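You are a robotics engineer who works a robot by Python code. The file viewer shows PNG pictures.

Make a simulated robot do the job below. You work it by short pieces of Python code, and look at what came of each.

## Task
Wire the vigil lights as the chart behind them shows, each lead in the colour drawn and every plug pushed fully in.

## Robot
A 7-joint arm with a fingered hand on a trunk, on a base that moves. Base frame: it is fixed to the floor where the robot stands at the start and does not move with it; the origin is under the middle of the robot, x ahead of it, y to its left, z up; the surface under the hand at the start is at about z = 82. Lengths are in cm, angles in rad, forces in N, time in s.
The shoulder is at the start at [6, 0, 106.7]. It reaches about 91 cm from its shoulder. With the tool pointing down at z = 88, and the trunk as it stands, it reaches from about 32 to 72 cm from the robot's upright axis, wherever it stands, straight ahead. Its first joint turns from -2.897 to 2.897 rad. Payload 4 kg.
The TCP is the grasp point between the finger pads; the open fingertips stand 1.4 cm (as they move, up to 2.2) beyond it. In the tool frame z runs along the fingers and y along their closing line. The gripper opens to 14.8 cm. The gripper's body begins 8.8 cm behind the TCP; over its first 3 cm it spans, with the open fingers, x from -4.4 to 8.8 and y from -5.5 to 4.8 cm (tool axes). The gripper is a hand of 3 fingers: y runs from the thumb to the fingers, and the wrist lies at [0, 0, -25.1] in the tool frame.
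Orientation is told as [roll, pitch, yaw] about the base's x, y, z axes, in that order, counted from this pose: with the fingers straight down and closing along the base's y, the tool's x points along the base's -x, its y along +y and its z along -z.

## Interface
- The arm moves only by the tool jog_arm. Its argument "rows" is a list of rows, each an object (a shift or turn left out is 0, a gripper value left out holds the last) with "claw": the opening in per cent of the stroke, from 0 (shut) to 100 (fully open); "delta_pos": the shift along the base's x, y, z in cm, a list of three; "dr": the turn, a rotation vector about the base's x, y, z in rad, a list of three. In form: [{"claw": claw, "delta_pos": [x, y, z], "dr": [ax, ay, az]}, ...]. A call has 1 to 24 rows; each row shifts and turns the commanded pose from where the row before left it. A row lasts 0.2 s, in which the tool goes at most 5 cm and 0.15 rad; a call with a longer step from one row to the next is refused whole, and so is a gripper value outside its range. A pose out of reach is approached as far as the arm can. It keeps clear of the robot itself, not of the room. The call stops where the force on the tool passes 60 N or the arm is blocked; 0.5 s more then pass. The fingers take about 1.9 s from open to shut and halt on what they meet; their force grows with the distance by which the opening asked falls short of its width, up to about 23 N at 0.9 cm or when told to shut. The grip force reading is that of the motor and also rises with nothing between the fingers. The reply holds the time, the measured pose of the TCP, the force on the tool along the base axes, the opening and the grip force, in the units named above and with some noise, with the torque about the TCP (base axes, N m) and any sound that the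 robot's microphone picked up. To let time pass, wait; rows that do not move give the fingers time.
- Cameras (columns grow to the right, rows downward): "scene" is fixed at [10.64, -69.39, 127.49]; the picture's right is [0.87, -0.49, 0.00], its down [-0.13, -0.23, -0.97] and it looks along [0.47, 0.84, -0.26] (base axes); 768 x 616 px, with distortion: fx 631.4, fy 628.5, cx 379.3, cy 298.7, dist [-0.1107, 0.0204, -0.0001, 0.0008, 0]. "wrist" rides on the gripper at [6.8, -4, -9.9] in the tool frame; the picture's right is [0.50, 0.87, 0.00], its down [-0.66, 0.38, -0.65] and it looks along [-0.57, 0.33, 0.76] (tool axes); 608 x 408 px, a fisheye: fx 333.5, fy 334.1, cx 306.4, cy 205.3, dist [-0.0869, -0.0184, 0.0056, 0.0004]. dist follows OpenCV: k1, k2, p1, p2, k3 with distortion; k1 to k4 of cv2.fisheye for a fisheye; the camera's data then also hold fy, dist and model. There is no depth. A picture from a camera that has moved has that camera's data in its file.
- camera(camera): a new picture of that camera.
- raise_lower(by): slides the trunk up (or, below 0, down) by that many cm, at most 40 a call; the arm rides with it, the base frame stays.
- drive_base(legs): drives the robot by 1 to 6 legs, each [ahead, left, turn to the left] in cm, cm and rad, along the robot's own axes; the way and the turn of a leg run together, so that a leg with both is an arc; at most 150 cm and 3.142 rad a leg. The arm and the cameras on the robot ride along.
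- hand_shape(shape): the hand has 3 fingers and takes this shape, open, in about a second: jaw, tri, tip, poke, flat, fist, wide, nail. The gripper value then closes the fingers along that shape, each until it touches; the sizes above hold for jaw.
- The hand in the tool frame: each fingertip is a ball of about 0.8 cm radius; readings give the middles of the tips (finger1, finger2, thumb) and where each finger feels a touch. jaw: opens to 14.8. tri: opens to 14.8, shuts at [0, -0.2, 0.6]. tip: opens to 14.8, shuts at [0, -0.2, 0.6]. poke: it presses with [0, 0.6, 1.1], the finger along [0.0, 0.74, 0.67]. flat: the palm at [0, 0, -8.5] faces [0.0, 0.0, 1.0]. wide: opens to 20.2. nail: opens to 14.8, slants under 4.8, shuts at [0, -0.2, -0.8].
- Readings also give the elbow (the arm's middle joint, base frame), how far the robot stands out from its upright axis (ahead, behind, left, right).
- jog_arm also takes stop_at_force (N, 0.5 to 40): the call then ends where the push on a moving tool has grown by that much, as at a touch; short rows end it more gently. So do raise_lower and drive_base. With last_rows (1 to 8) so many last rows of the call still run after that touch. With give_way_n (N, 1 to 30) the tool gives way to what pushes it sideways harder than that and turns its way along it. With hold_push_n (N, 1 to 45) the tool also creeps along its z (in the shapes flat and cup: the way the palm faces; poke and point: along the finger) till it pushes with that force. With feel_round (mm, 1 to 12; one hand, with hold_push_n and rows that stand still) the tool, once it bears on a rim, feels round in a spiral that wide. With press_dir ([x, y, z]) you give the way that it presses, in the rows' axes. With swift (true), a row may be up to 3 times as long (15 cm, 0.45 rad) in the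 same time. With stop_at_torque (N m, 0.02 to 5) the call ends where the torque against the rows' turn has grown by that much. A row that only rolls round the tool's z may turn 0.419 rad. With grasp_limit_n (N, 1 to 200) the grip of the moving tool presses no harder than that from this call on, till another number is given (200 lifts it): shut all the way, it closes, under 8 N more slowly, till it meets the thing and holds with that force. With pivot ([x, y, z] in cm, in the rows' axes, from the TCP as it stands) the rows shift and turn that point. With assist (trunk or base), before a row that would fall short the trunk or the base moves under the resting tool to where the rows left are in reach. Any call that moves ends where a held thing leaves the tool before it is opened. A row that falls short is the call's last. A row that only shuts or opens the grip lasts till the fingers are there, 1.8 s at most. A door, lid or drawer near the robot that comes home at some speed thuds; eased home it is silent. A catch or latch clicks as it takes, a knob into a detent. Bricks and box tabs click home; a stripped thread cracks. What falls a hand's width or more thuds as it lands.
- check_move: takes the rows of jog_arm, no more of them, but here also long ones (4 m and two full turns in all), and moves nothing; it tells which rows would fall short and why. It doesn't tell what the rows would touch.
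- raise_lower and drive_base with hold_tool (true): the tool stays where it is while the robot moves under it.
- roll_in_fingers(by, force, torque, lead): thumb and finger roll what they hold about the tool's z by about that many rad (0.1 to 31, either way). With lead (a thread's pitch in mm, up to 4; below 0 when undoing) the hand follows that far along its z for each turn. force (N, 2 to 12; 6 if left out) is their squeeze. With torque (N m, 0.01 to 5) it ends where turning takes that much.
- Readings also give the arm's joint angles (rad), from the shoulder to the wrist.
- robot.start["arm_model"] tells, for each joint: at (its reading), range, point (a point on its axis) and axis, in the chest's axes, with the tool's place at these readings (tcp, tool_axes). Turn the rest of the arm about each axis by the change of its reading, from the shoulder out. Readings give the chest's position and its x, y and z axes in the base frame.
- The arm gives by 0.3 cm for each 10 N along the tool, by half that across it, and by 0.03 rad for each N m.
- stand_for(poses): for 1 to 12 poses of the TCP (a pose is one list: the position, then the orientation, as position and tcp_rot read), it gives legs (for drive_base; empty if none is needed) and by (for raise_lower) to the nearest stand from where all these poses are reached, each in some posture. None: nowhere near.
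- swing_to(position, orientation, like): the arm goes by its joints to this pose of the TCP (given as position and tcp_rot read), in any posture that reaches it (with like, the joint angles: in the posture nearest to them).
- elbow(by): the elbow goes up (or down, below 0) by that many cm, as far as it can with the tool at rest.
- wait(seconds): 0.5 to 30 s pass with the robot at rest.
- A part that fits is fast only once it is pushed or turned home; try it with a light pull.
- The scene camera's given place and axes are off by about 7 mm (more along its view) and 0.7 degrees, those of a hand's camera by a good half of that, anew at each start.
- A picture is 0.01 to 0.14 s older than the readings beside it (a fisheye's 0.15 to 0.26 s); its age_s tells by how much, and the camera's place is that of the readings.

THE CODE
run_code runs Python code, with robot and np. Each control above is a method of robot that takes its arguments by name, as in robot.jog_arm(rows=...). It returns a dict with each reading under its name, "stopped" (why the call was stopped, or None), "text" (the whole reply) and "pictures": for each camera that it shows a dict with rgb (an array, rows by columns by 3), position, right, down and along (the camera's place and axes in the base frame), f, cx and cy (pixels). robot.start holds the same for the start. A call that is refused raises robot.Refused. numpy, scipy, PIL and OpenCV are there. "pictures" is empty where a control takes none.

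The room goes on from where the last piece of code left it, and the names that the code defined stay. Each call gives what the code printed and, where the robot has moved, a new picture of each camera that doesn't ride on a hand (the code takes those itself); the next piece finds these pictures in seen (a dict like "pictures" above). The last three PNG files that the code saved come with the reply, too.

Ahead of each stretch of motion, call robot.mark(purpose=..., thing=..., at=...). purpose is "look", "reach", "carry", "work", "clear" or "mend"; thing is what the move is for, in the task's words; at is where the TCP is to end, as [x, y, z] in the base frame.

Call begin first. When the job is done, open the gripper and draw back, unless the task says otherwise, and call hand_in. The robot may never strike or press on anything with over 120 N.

Request:
begin()

```text
The code runs in /workdir/runs/start0.
clock: 0.0
position: [35.79, -1.1, 114.73]
tcp_rot: [0.0, 0.0, -0.001]
contact_force: [-0.7, -1.0, -1.3]
torque: [0.0, -0.01, -0.01]
width: 14.77
grasp_force: 0.1
shape: jaw
fingertips: [[7.04, 4.1, 0.61], [-7.06, 4.08, 0.64], [0.03, -8.24, 0.63]]
joint angles: [0.37, -0.201, 0.279, 1.895, 0.056, 1.442, -1.674]
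elbow: [3.26, 1.93, 140.34]
trunk travel left (down, up): [-50.2, 8.8]
robot x, y, heading: [0.24, 0.11, 0.005]
stands out: [43.9, 28.5, 34.2, 26.1]
chest position: [0.07, 0.01, 106.77]
chest axes: [[1.0, 0.0, 0.0], [0.0, 1.0, -0.0001], [0.0, 0.0001, 1.0]]
at 0 s; pictures: scene
```

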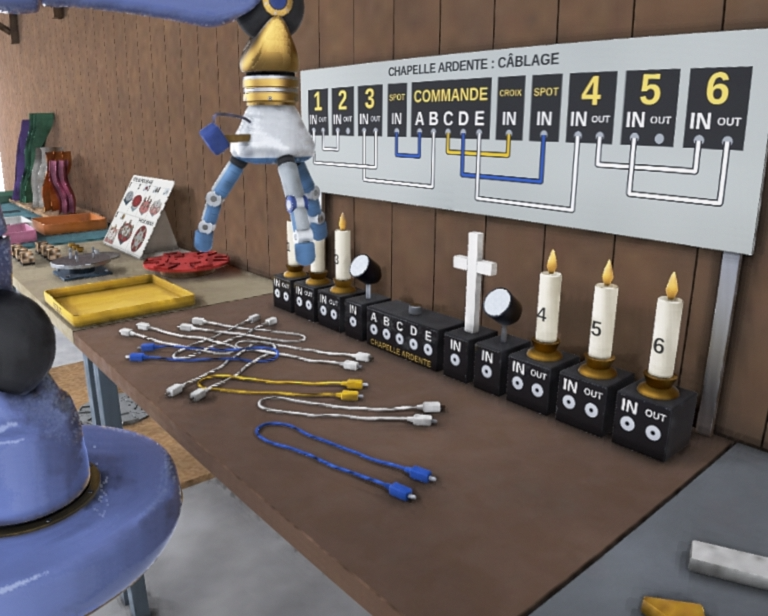

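```python
from PIL import Image
import cv2, json
s=robot.start
for k,v in s.items():
    if k not in('pictures',): print(k, v if k!='text' else '')
p=robot.camera(camera='scene')['pictures']['scene']
print({k:v for k,v in p.items() if k!='rgb'})
S0=p
Image.fromarray(p['rgb']).crop((290,20,768,270)).resize((1912,1000),Image.LANCZOS).save('a.png')
Image.fromarray(p['rgb']).crop((100,280,480,520)).resize((1900,1200),Image.LANCZOS).save('b.png')
w=robot.camera(camera='wrist')['pictures']['wrist']
print({k:v for k,v in w.items() if k!='rgb'})
W0=w
Image.fromarray(w['rgb']).resize((1216,816),Image.LANCZOS).save('c.png')
```

```text
stopped None
text 
clock 0.0
position [35.79, -1.1, 114.73]
tcp_rot [0.0, 0.0, -0.001]
contact_force [-0.7, -1.0, -1.3]
torque [0.0, -0.01, -0.01]
width 14.77
grasp_force 0.1
shape jaw
fingertips [[7.04, 4.1, 0.61], [-7.06, 4.08, 0.64], [0.03, -8.24, 0.63]]
joint angles [0.37, -0.201, 0.279, 1.895, 0.056, 1.442, -1.674]
elbow [3.26, 1.93, 140.34]
trunk travel left (down, up) [-50.2, 8.8]
robot x, y, heading [0.24, 0.11, 0.005]
stands out [43.9, 28.5, 34.2, 26.1]
chest position [0.07, 0.01, 106.77]
chest axes [[1.0, 0.0, 0.0], [0.0, 1.0, -0.0001], [0.0, 0.0001, 1.0]]
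arm_model {'at': [0.37071, -0.20159, 0.28013, 1.89455, 0.05585, 1.44094, -1.67412], 'range': [[-2.86234, 2.86234], [-1.46608, 2.05949], [-2.56563, 2.56563], [0.03491, 2.56563], [-2.86234, 2.86234], [-2.00713, 2.00713], [-3.00197, 3.00197]], 'point': [[6.0, -0.01, -16.17], [6.0, -0.01, 0.02], [4.12, 0.72, 9.91], [3.29, 2.13, 33.7], [13.99, 1.22, 35.98], [35.68, -1.02, 33.13], [35.68, -1.02, 26.13]], 'axis': [[0.0, 0.0001, -1.0], [0.3622, 0.9321, 0.0001], [-0.1866, 0.0724, 0.9798], [0.0957, 0.9939, -0.0553], [0.9863, -0.1021, -0.1293], [0.103, 0.9947, 0.0001], [0.0001, 0.0001, -1.0]], 'slides': [False, False, False, False, False, False, False], 'tcp': [35.68, -1.02, 8.07], 'tool_axes': [[-1.0, -0.0001, -0.0001], [-0.0001, 1.0, 0.0001], [0.0001, 0.0001, -1.0]]}
{'position': array([ 10.64, -69.39, 127.49]), 'right': array([ 0.8717, -0.49  ,  0.    ]), 'down': array([-0.1271, -0.2261, -0.9658]), 'along': array([ 0.4733,  0.8419, -0.2594]), 'f': 631.4, 'cx': 379.3, 'cy': 298.7, 'fy': 628.5, 'dist': array([-1.107e-01,  2.040e-02, -1.000e-04,  8.000e-04,  0.000e+00]), 'model': 'radial', 'age_s': 0.05}
{'position': array([ 28.9 ,  -4.92, 124.52]), 'right': array([-4.988e-01,  8.667e-01, -4.000e-04]), 'down': array([0.6556, 0.3777, 0.6538]), 'along': array([ 0.5668,  0.3259, -0.7567]), 'f': 333.5, 'cx': 306.4, 'cy': 205.3, 'fy': 334.1, 'dist': array([-0.0869, -0.0184,  0.0056,  0.0004]), 'model': 'fisheye', 'age_s': 0.168}
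at 0 s; pictures: a.png, b.png, c.png
```

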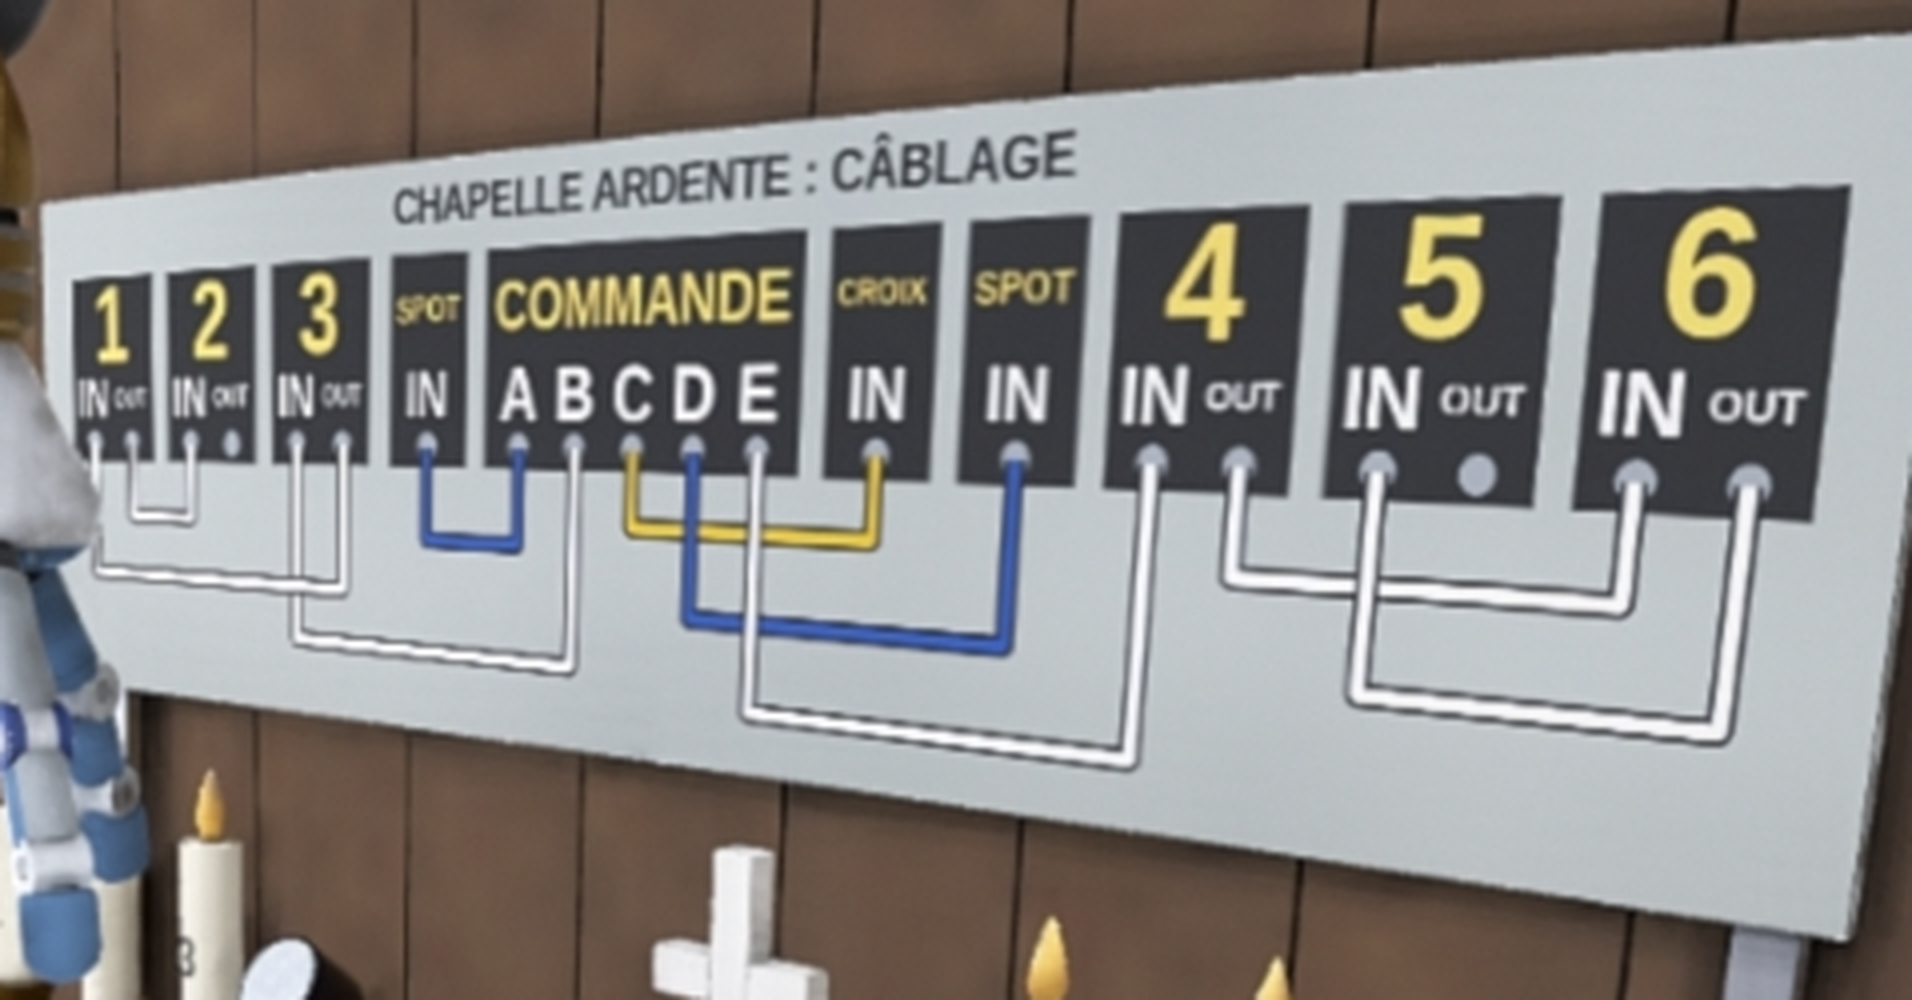

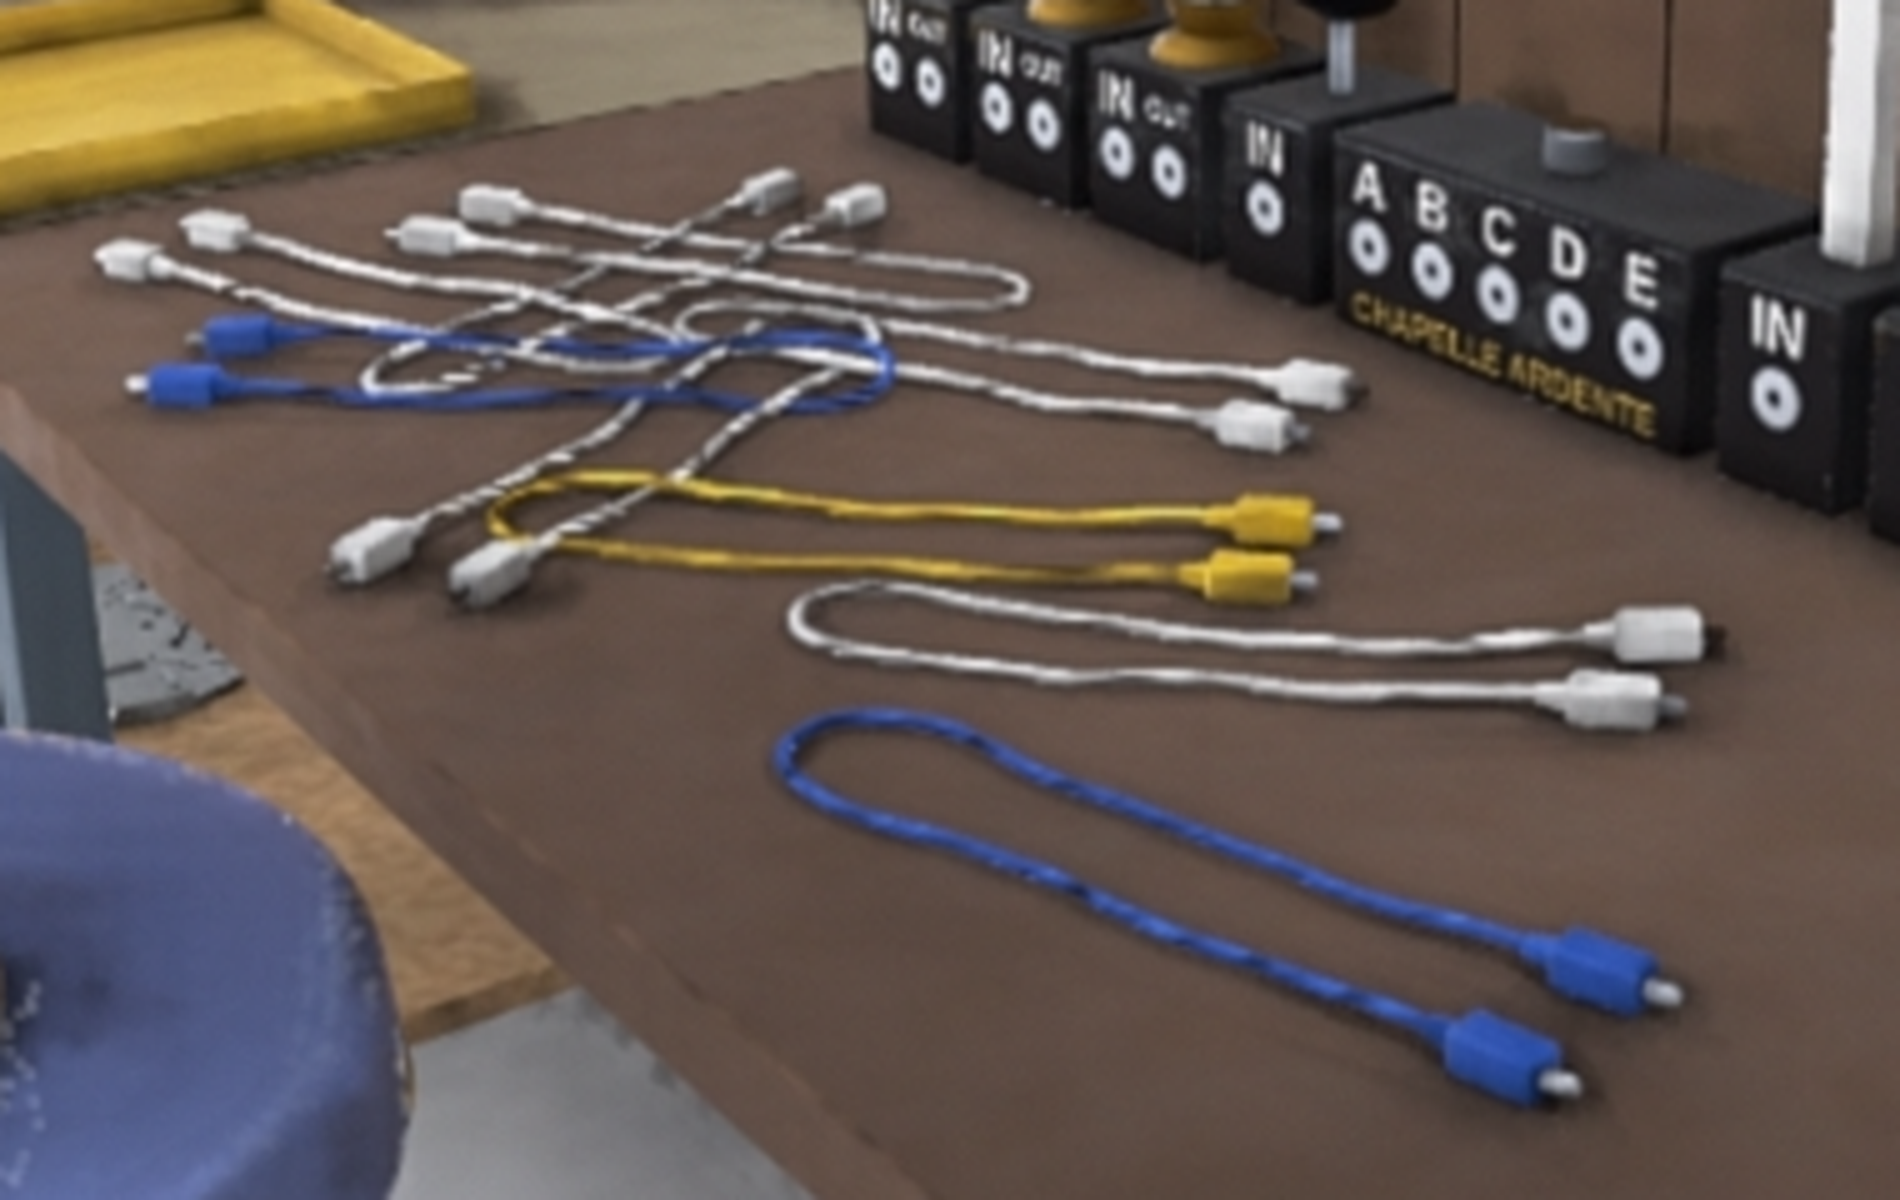

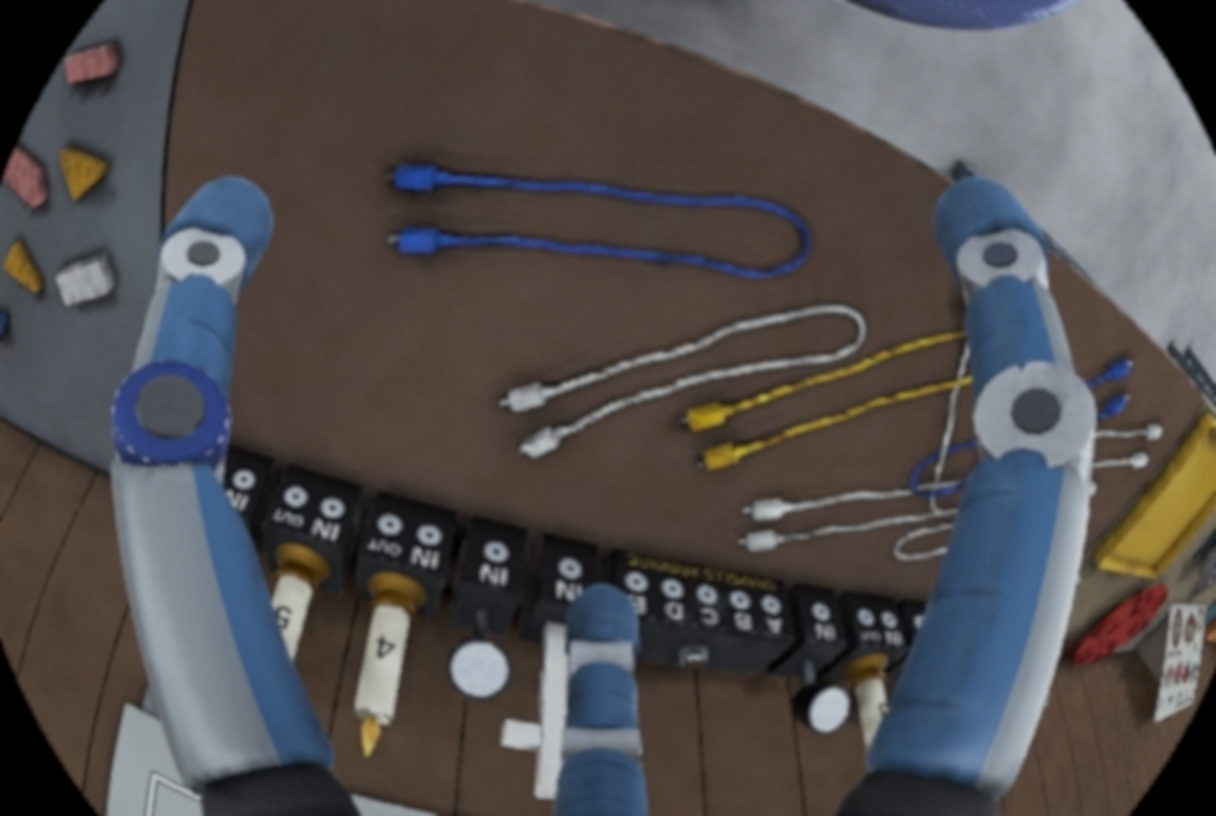

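```python
from scipy.spatial.transform import Rotation as Rot
from scipy.optimize import least_squares
from PIL import ImageDraw
np.set_printoptions(precision=2,suppress=True,linewidth=160)
def snap(cam,n=6):
    ps=[robot.camera(camera=cam)['pictures'][cam] for _ in range(n)]
    p=dict(ps[-1]); p['rgb']=np.mean([q['rgb'].astype(float) for q in ps],0).round().astype(np.uint8)
    for k in('position','right','down','along'): p[k]=np.mean([q[k] for q in ps],0)
    return p
def Kof(p): return np.array([[p['f'],0,p['cx']],[0,p['fy'],p['cy']],[0,0,1.]])
def Rof(p):
    R=np.array([p['right'],p['down'],p['along']]); u,_,vt=np.linalg.svd(R); return u@vt
def ray(p,uv):
    uv=np.array(uv,float).reshape(-1,1,2)
    if p['model']=='fisheye': n=cv2.fisheye.undistortPoints(uv,Kof(p),np.array(p['dist'],float))
    else: n=cv2.undistortPointsIter(uv,Kof(p),np.array(p['dist'],float),None,None,(3,50,1e-9))
    n=n.reshape(-1,2); d=np.c_[n,np.ones(len(n))]@Rof(p)
    return d/np.linalg.norm(d,axis=1)[:,None]
def proj(p,X):
    X=np.array(X,float).reshape(-1,3); c=(X-p['position'])@Rof(p).T
    if p['model']=='fisheye':
        r=np.hypot(c[:,0],c[:,1])+1e-12; th=np.arctan2(r,c[:,2]); k=p['dist']
        td=th*(1+k[0]*th**2+k[1]*th**4+k[2]*th**6+k[3]*th**8)
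        return np.c_[p['f']*td*c[:,0]/r+p['cx'],p['fy']*td*c[:,1]/r+p['cy']]
    return cv2.projectPoints(c,np.zeros(3),np.zeros(3),Kof(p),np.array(p['dist'],float))[0].reshape(-1,2)
def onz(p,uv,z):
    d=ray(p,uv); return p['position']+d*((z-p['position'][2])/d[:,2])[:,None]
def tri(obs):
    A=np.zeros((3,3));b=np.zeros(3)
    for p,uv in obs:
        d=ray(p,uv)[0];M=np.eye(3)-np.outer(d,d);A+=M;b+=M@p['position']
    X=np.linalg.solve(A,b); return X,[proj(p,X)[0]-uv for p,uv in obs]
def crop(p,box,sc,name,grid=10,pts=None,gamma=1.0):
    a=p['rgb']
    if gamma!=1: a=(255*(a/255.)**gamma).astype(np.uint8)
    im=Image.fromarray(a).crop(box).resize((int((box[2]-box[0])*sc),int((box[3]-box[1])*sc)),Image.BICUBIC)
    d=ImageDraw.Draw(im)
    if grid:
        for u in range(-(-box[0]//grid)*grid,box[2],grid):
            x=(u+.5-box[0])*sc; d.line([x,0,x,8],fill=(0,255,0)); d.text((x+2,8),str(u),fill=(0,255,0))
        for v in range(-(-box[1]//grid)*grid,box[3],grid):
            y=(v+.5-box[1])*sc; d.line([0,y,8,y],fill=(0,255,0)); d.text((10,y-5),str(v),fill=(0,255,0))
    if pts is not None:
        for u,v in pts:
            x=(u+.5-box[0])*sc;y=(v+.5-box[1])*sc; d.line([x-4,y,x+4,y],fill=(255,0,0)); d.line([x,y-4,x,y+4],fill=(255,0,0))
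    im.save(name); return im
S0=snap('scene',10); W0=snap('wrist',10)
crop(S0,(260,200,500,400),7,'a.png',20)
crop(S0,(470,240,720,480),6,'b.png',20)
crop(W0,(100,200,480,400),5,'c.png',20)
```

```text
at 0 s; pictures: a.png, b.png, c.png
```

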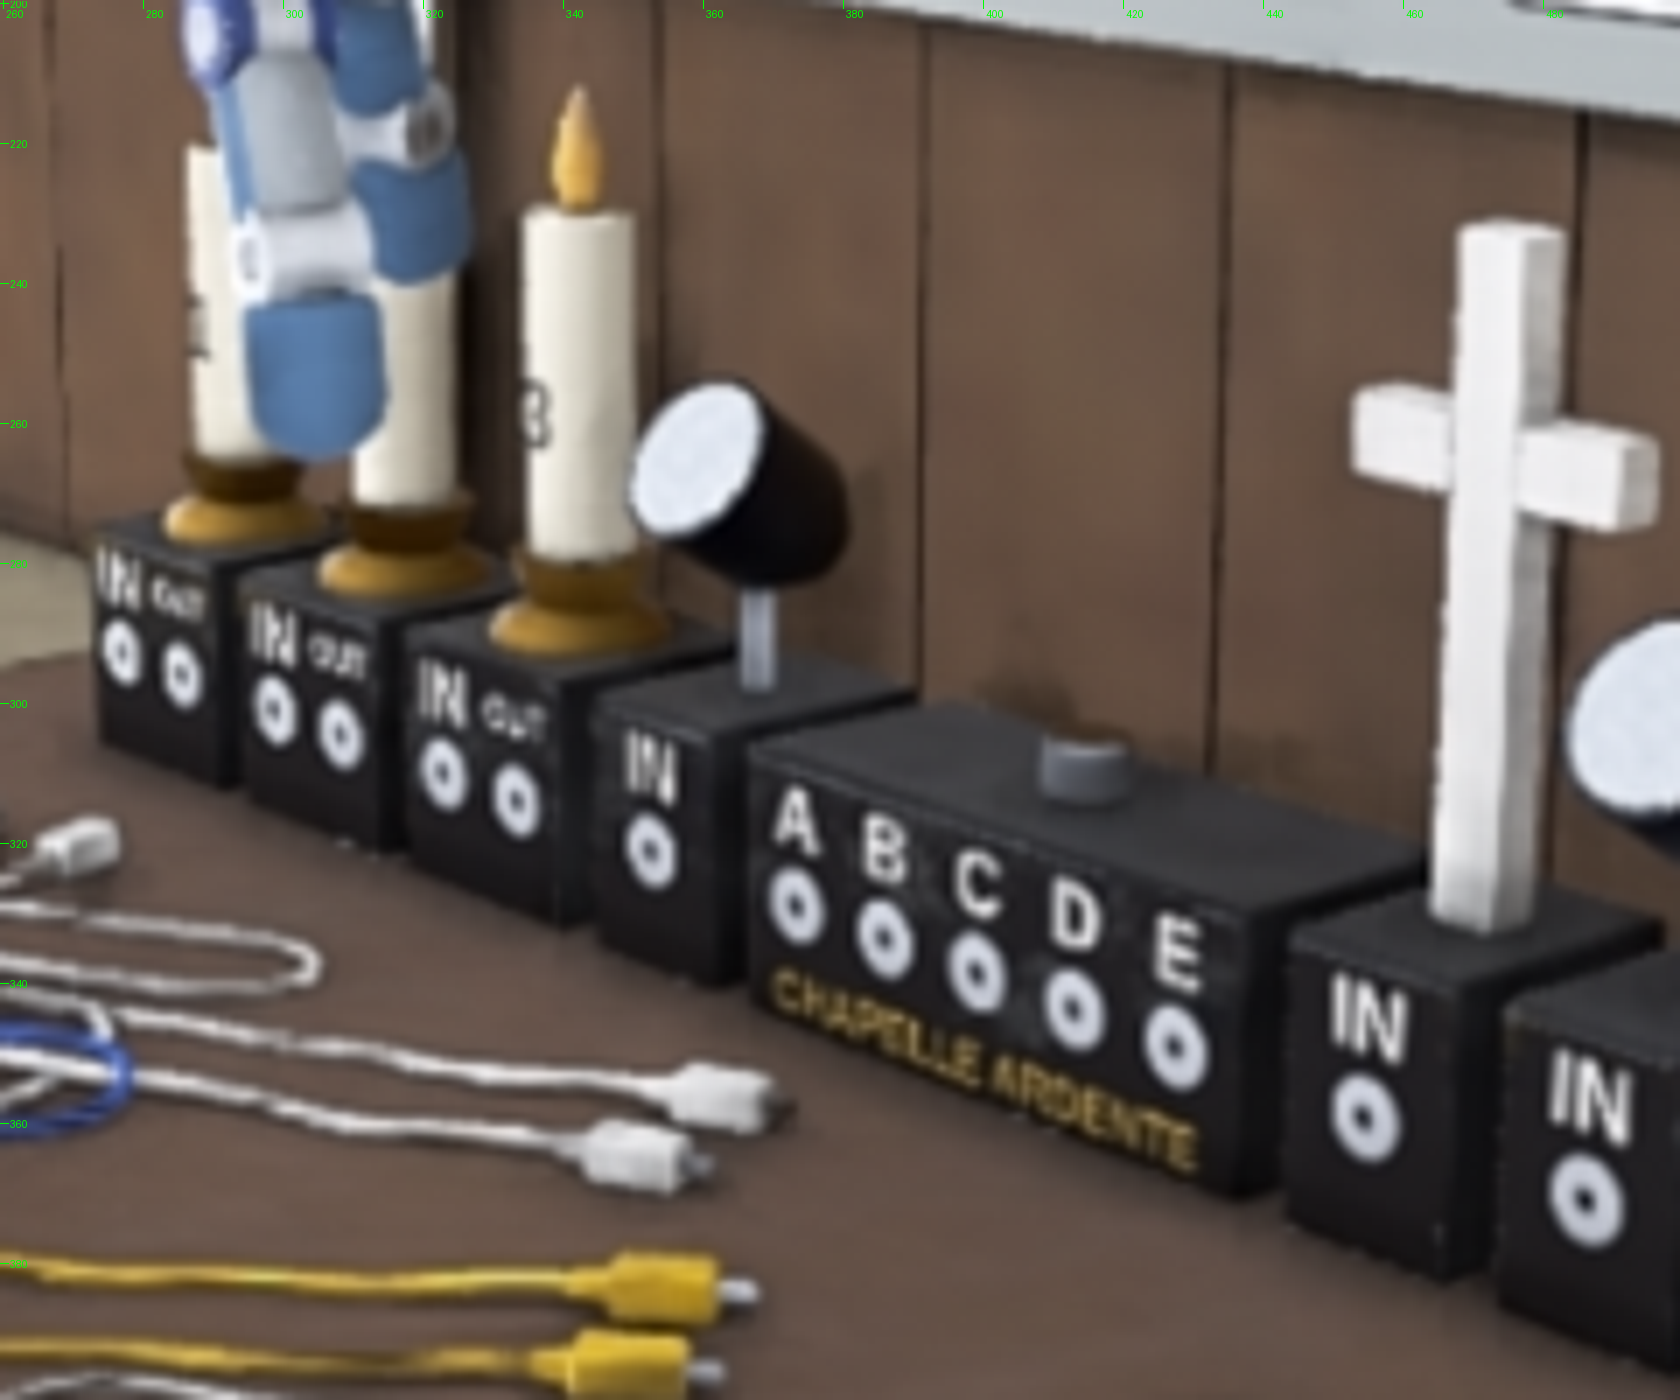

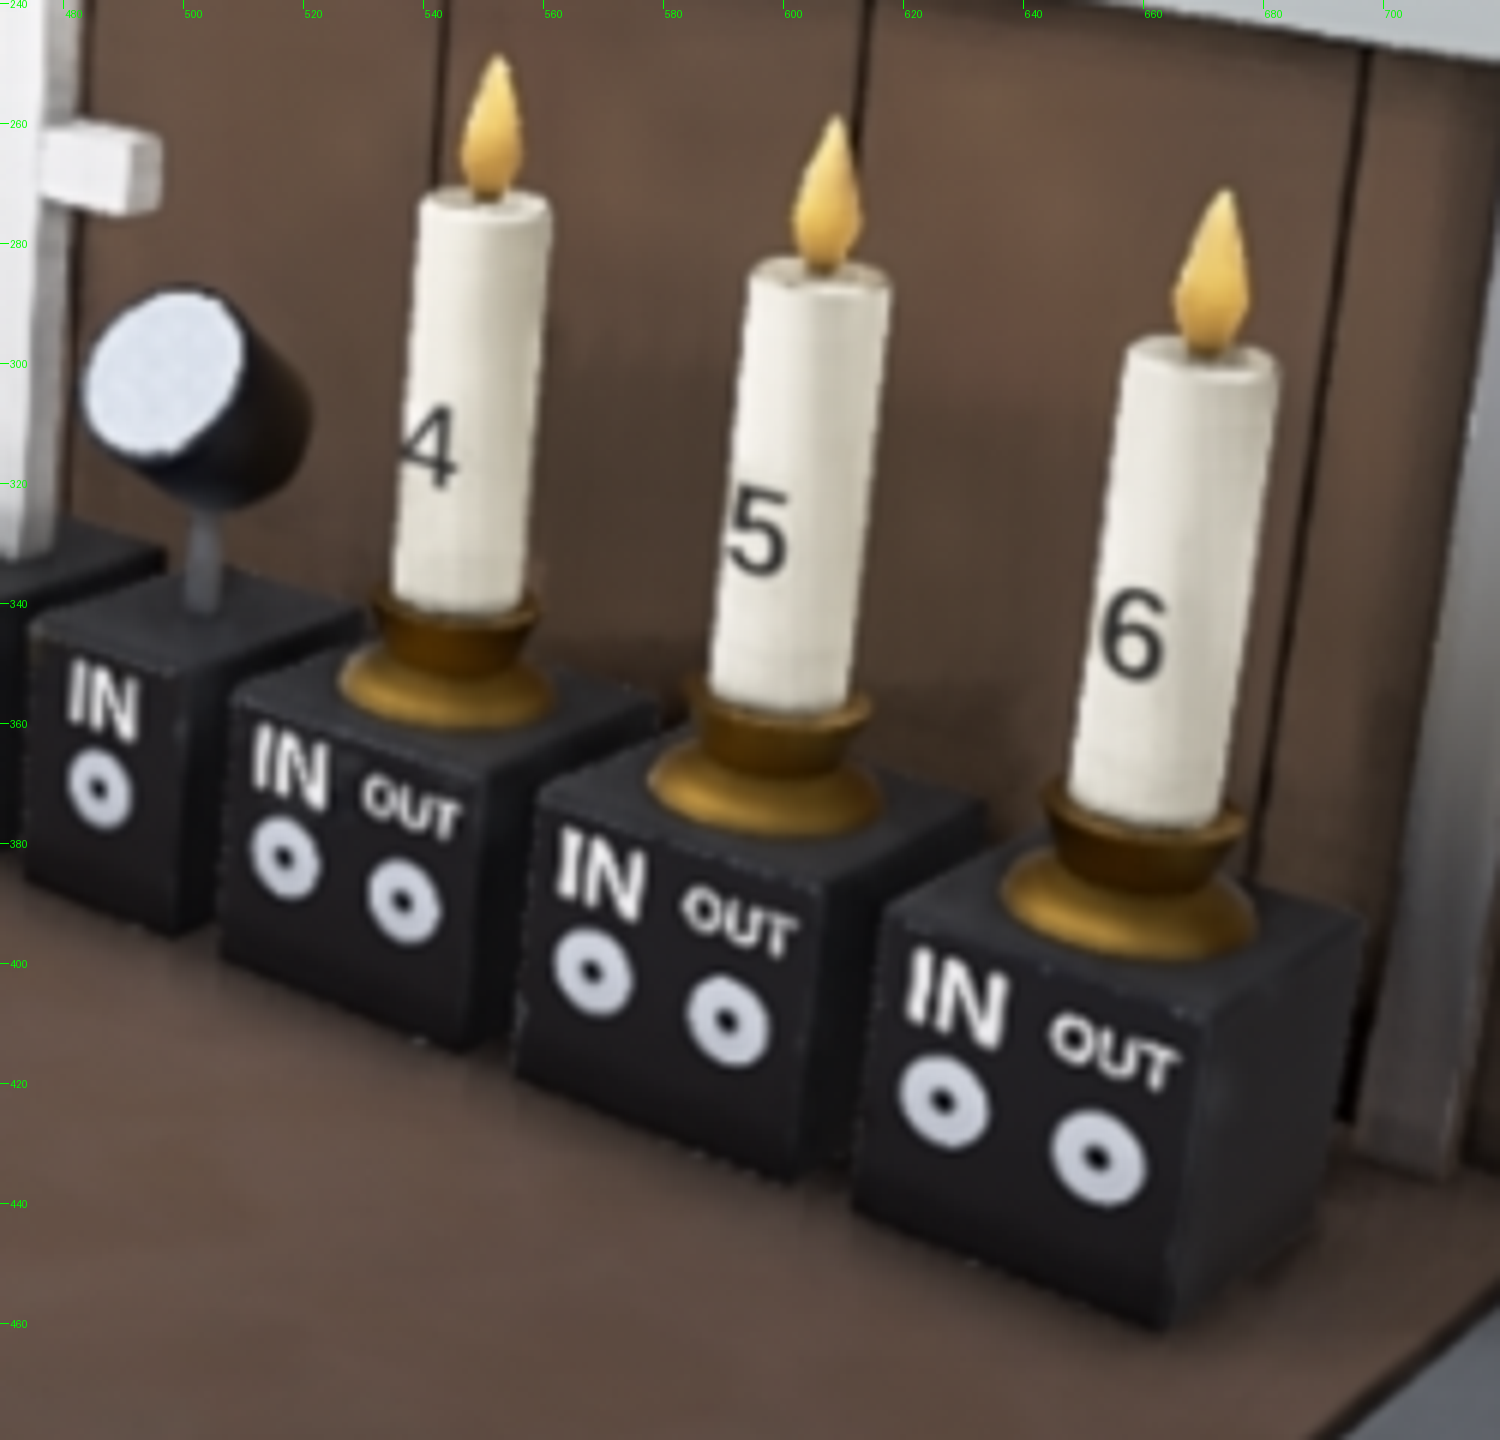

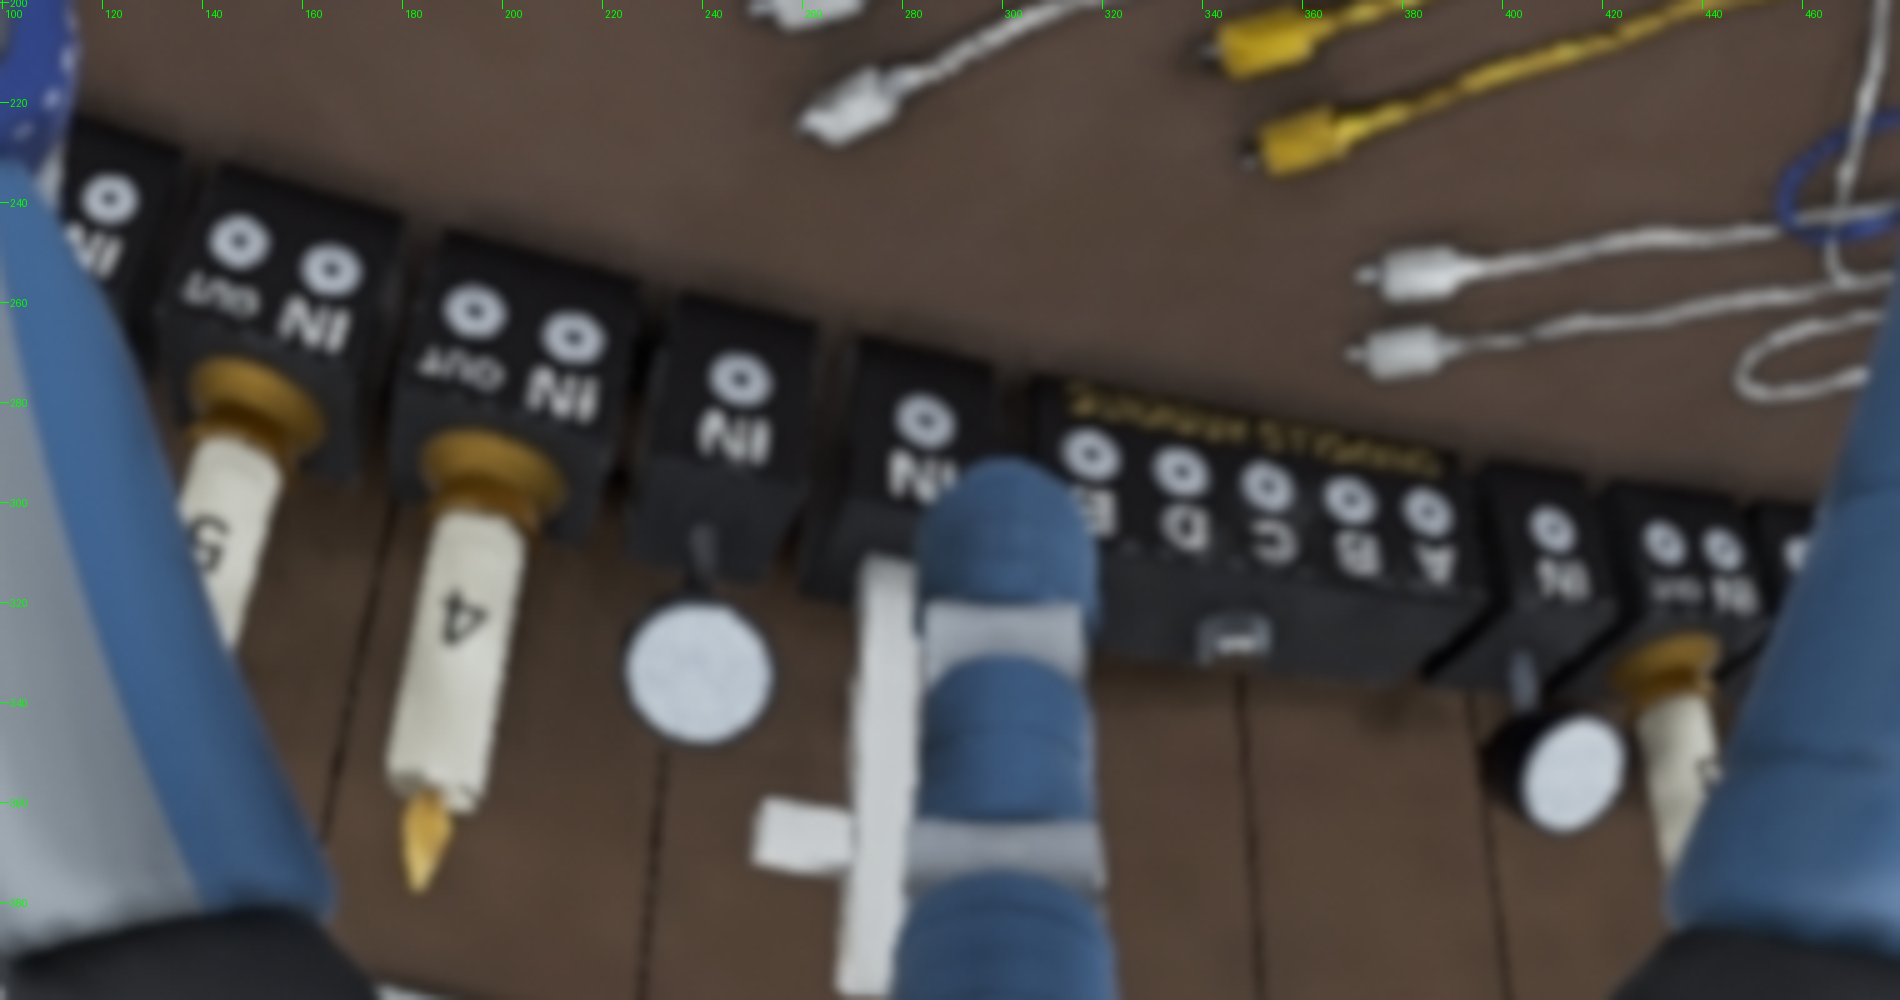

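```python
def fromcrop(box,sc,xy): return np.array([xy[0]/sc+box[0]-.5,xy[1]/sc+box[1]-.5])
def ringc(p,uv,r):
    g=p['rgb'].astype(float).mean(2); u,v=uv
    from scipy import ndimage as ni
    x0,y0=int(u-2.2*r),int(v-2.2*r); n=int(4.4*r)+2
    a=cv2.resize(g[y0:y0+n,x0:x0+n],None,fx=8,fy=8,interpolation=cv2.INTER_CUBIC)
    lo=np.percentile(a,15); hi=np.percentile(a,97)
    m=ni.binary_fill_holes(a>(lo+hi)/2); l,_=ni.label(m); k=l[int((v-y0+.5)*8),int((u-x0+.5)*8)]
    yy,xx=np.nonzero(l==k)
    return np.array([(xx.mean()+.5)/8-.5+x0,(yy.mean()+.5)/8-.5+y0])
ba=(260,200,500,400);bb=(470,240,720,480);bc=(100,200,480,400)
sockS={}
for k,xy in {'1I':(121,652),'1O':(182,674),'2I':(276,709),'2O':(342,734),'3I':(443,773),'3O':(516,801),'SL':(652,852),'A':(797,906),'B':(886,938),'C':(978,972),'D':(1074,1009),'E':(1177,1047),'X':(1365,1117)}.items(): sockS[k]=ringc(S0,fromcrop(ba,7,xy),5)
for k,xy in {'SR':(100,789),'4I':(285,857),'4O':(404,901),'5I':(593,971),'5O':(728,1021),'6I':(944,1101),'6O':(1098,1157)}.items(): sockS[k]=ringc(S0,fromcrop(bb,6,xy),7)
sockW0={}
for k,xy in {'6I':(110,198),'5O':(240,240),'5I':(331,269),'4O':(475,310),'4I':(573,337),'SR':(741,379),'X':(925,420),'E':(1090,454),'D':(1181,471),'C':(1268,486),'B':(1351,500),'A':(1429,512),'SL':(1553,529),'3O':(1665,542),'3I':(1724,549)}.items(): sockW0[k]=ringc(W0,fromcrop(bc,5,xy),5)
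for k in sockW0:
    X,e=tri([(S0,sockS[k]),(W0,sockW0[k])]); print(k,X,e[0],e[1])
bs=(100,280,480,520)
def fs(x,y): return fromcrop(bs,5,(x,y))
def fw(x,y): return fromcrop((0,0),2,(x,y))
for k,a,b in [('b1',fs(1500,1058),fw(413,177)),('b2',fs(1600,970),fw(417,241)),('w1',fs(1612,700),fw(526,397)),('w2',fs(1658,632),fw(541,443)),('y1',fs(1248,577),fw(705,417)),('y2',fs(1272,520),fw(720,456)),('w3',fs(1252,427),fw(766,509)),('w4',fs(1313,385),fw(761,540)),('b3',fs(185,385),fw(1118,371)),('b4',fs(238,335),fw(1115,406)),('w5',fs(130,260),fw(1154,431)),('w6',fs(217,229),fw(1139,460))]:
    X,e=tri([(S0,a),(W0,b)]); print(k,X,e[0],e[1])
crop(S0,(110,300,310,410),9,'a.png',10)
crop(S0,(370,455,450,510),20,'b.png',10)
crop(W0,(180,65,260,135),16,'c.png',10)
```

```text
6I [ 82.43 -15.42  86.76] [ 0.75 -1.12] [ 0.41 -0.88]
5O [81.17 -9.6  86.89] [ 0.79 -1.15] [ 0.46 -0.97]
5I [80.33 -5.74 86.98] [ 0.84 -1.19] [ 0.5  -1.05]
4O [79.07  0.03 87.12] [ 0.89 -1.22] [ 0.56 -1.15]
4I [78.19  3.81 87.23] [ 0.92 -1.23] [ 0.59 -1.2 ]
SR [76.71 10.12 87.44] [ 1.02 -1.29] [ 0.67 -1.34]
X [75.03 17.05 87.7 ] [ 1.12 -1.35] [ 0.76 -1.47]
E [73.41 23.39 87.98] [ 1.25 -1.41] [ 0.86 -1.61]
D [72.47 26.93 88.17] [ 1.38 -1.5 ] [ 0.95 -1.75]
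C [71.53 30.44 88.37] [ 1.49 -1.56] [ 1.03 -1.85]
B [70.57 33.87 88.57] [ 1.61 -1.61] [ 1.11 -1.96]
A [69.63 37.29 88.76] [ 1.73 -1.66] [ 1.2  -2.05]
SL [67.93 43.04 89.17] [ 2.02 -1.79] [ 1.39 -2.28]
3O [66.21 48.61 89.59] [ 2.31 -1.87] [ 1.59 -2.46]
3I [65.29 51.81 89.81] [ 2.51 -1.92] [ 1.71 -2.58]
b1 [47.92 -9.23 83.22] [ 3.44 -2.04] [ 2.33 -2.97]
b2 [52.31 -7.06 83.4 ] [ 3.06 -2.09] [ 2.09 -2.84]
w1 [60.93  5.77 83.9 ] [ 2.19 -1.79] [ 1.55 -2.33]
w2 [64.71  8.91 84.11] [ 1.85 -1.65] [ 1.29 -2.05]
y1 [55.09 19.02 84.33] [ 3.19 -1.92] [ 2.39 -3.1 ]
y2 [57.77 22.45 84.66] [ 3.12 -2.05] [ 2.31 -3.13]
w3 [60.85 30.05 85.07] [ 3.03 -2.11] [ 2.18 -3.08]
w4 [64.6  32.4  85.31] [ 2.51 -1.96] [ 1.77 -2.66]
b3 [27.04 57.55 83.01] [7.22 1.79] [ 4.91 -1.97]
b4 [29.91 61.24 83.6 ] [7.32 1.55] [ 4.95 -2.18]
w5 [27.34 74.94 83.21] [6.74 2.27] [ 4.32 -1.33]
w6 [31.58 76.27 83.79] [6.95 1.8 ] [ 4.48 -1.74]
at 0 s; pictures: a.png, b.png, c.png
```

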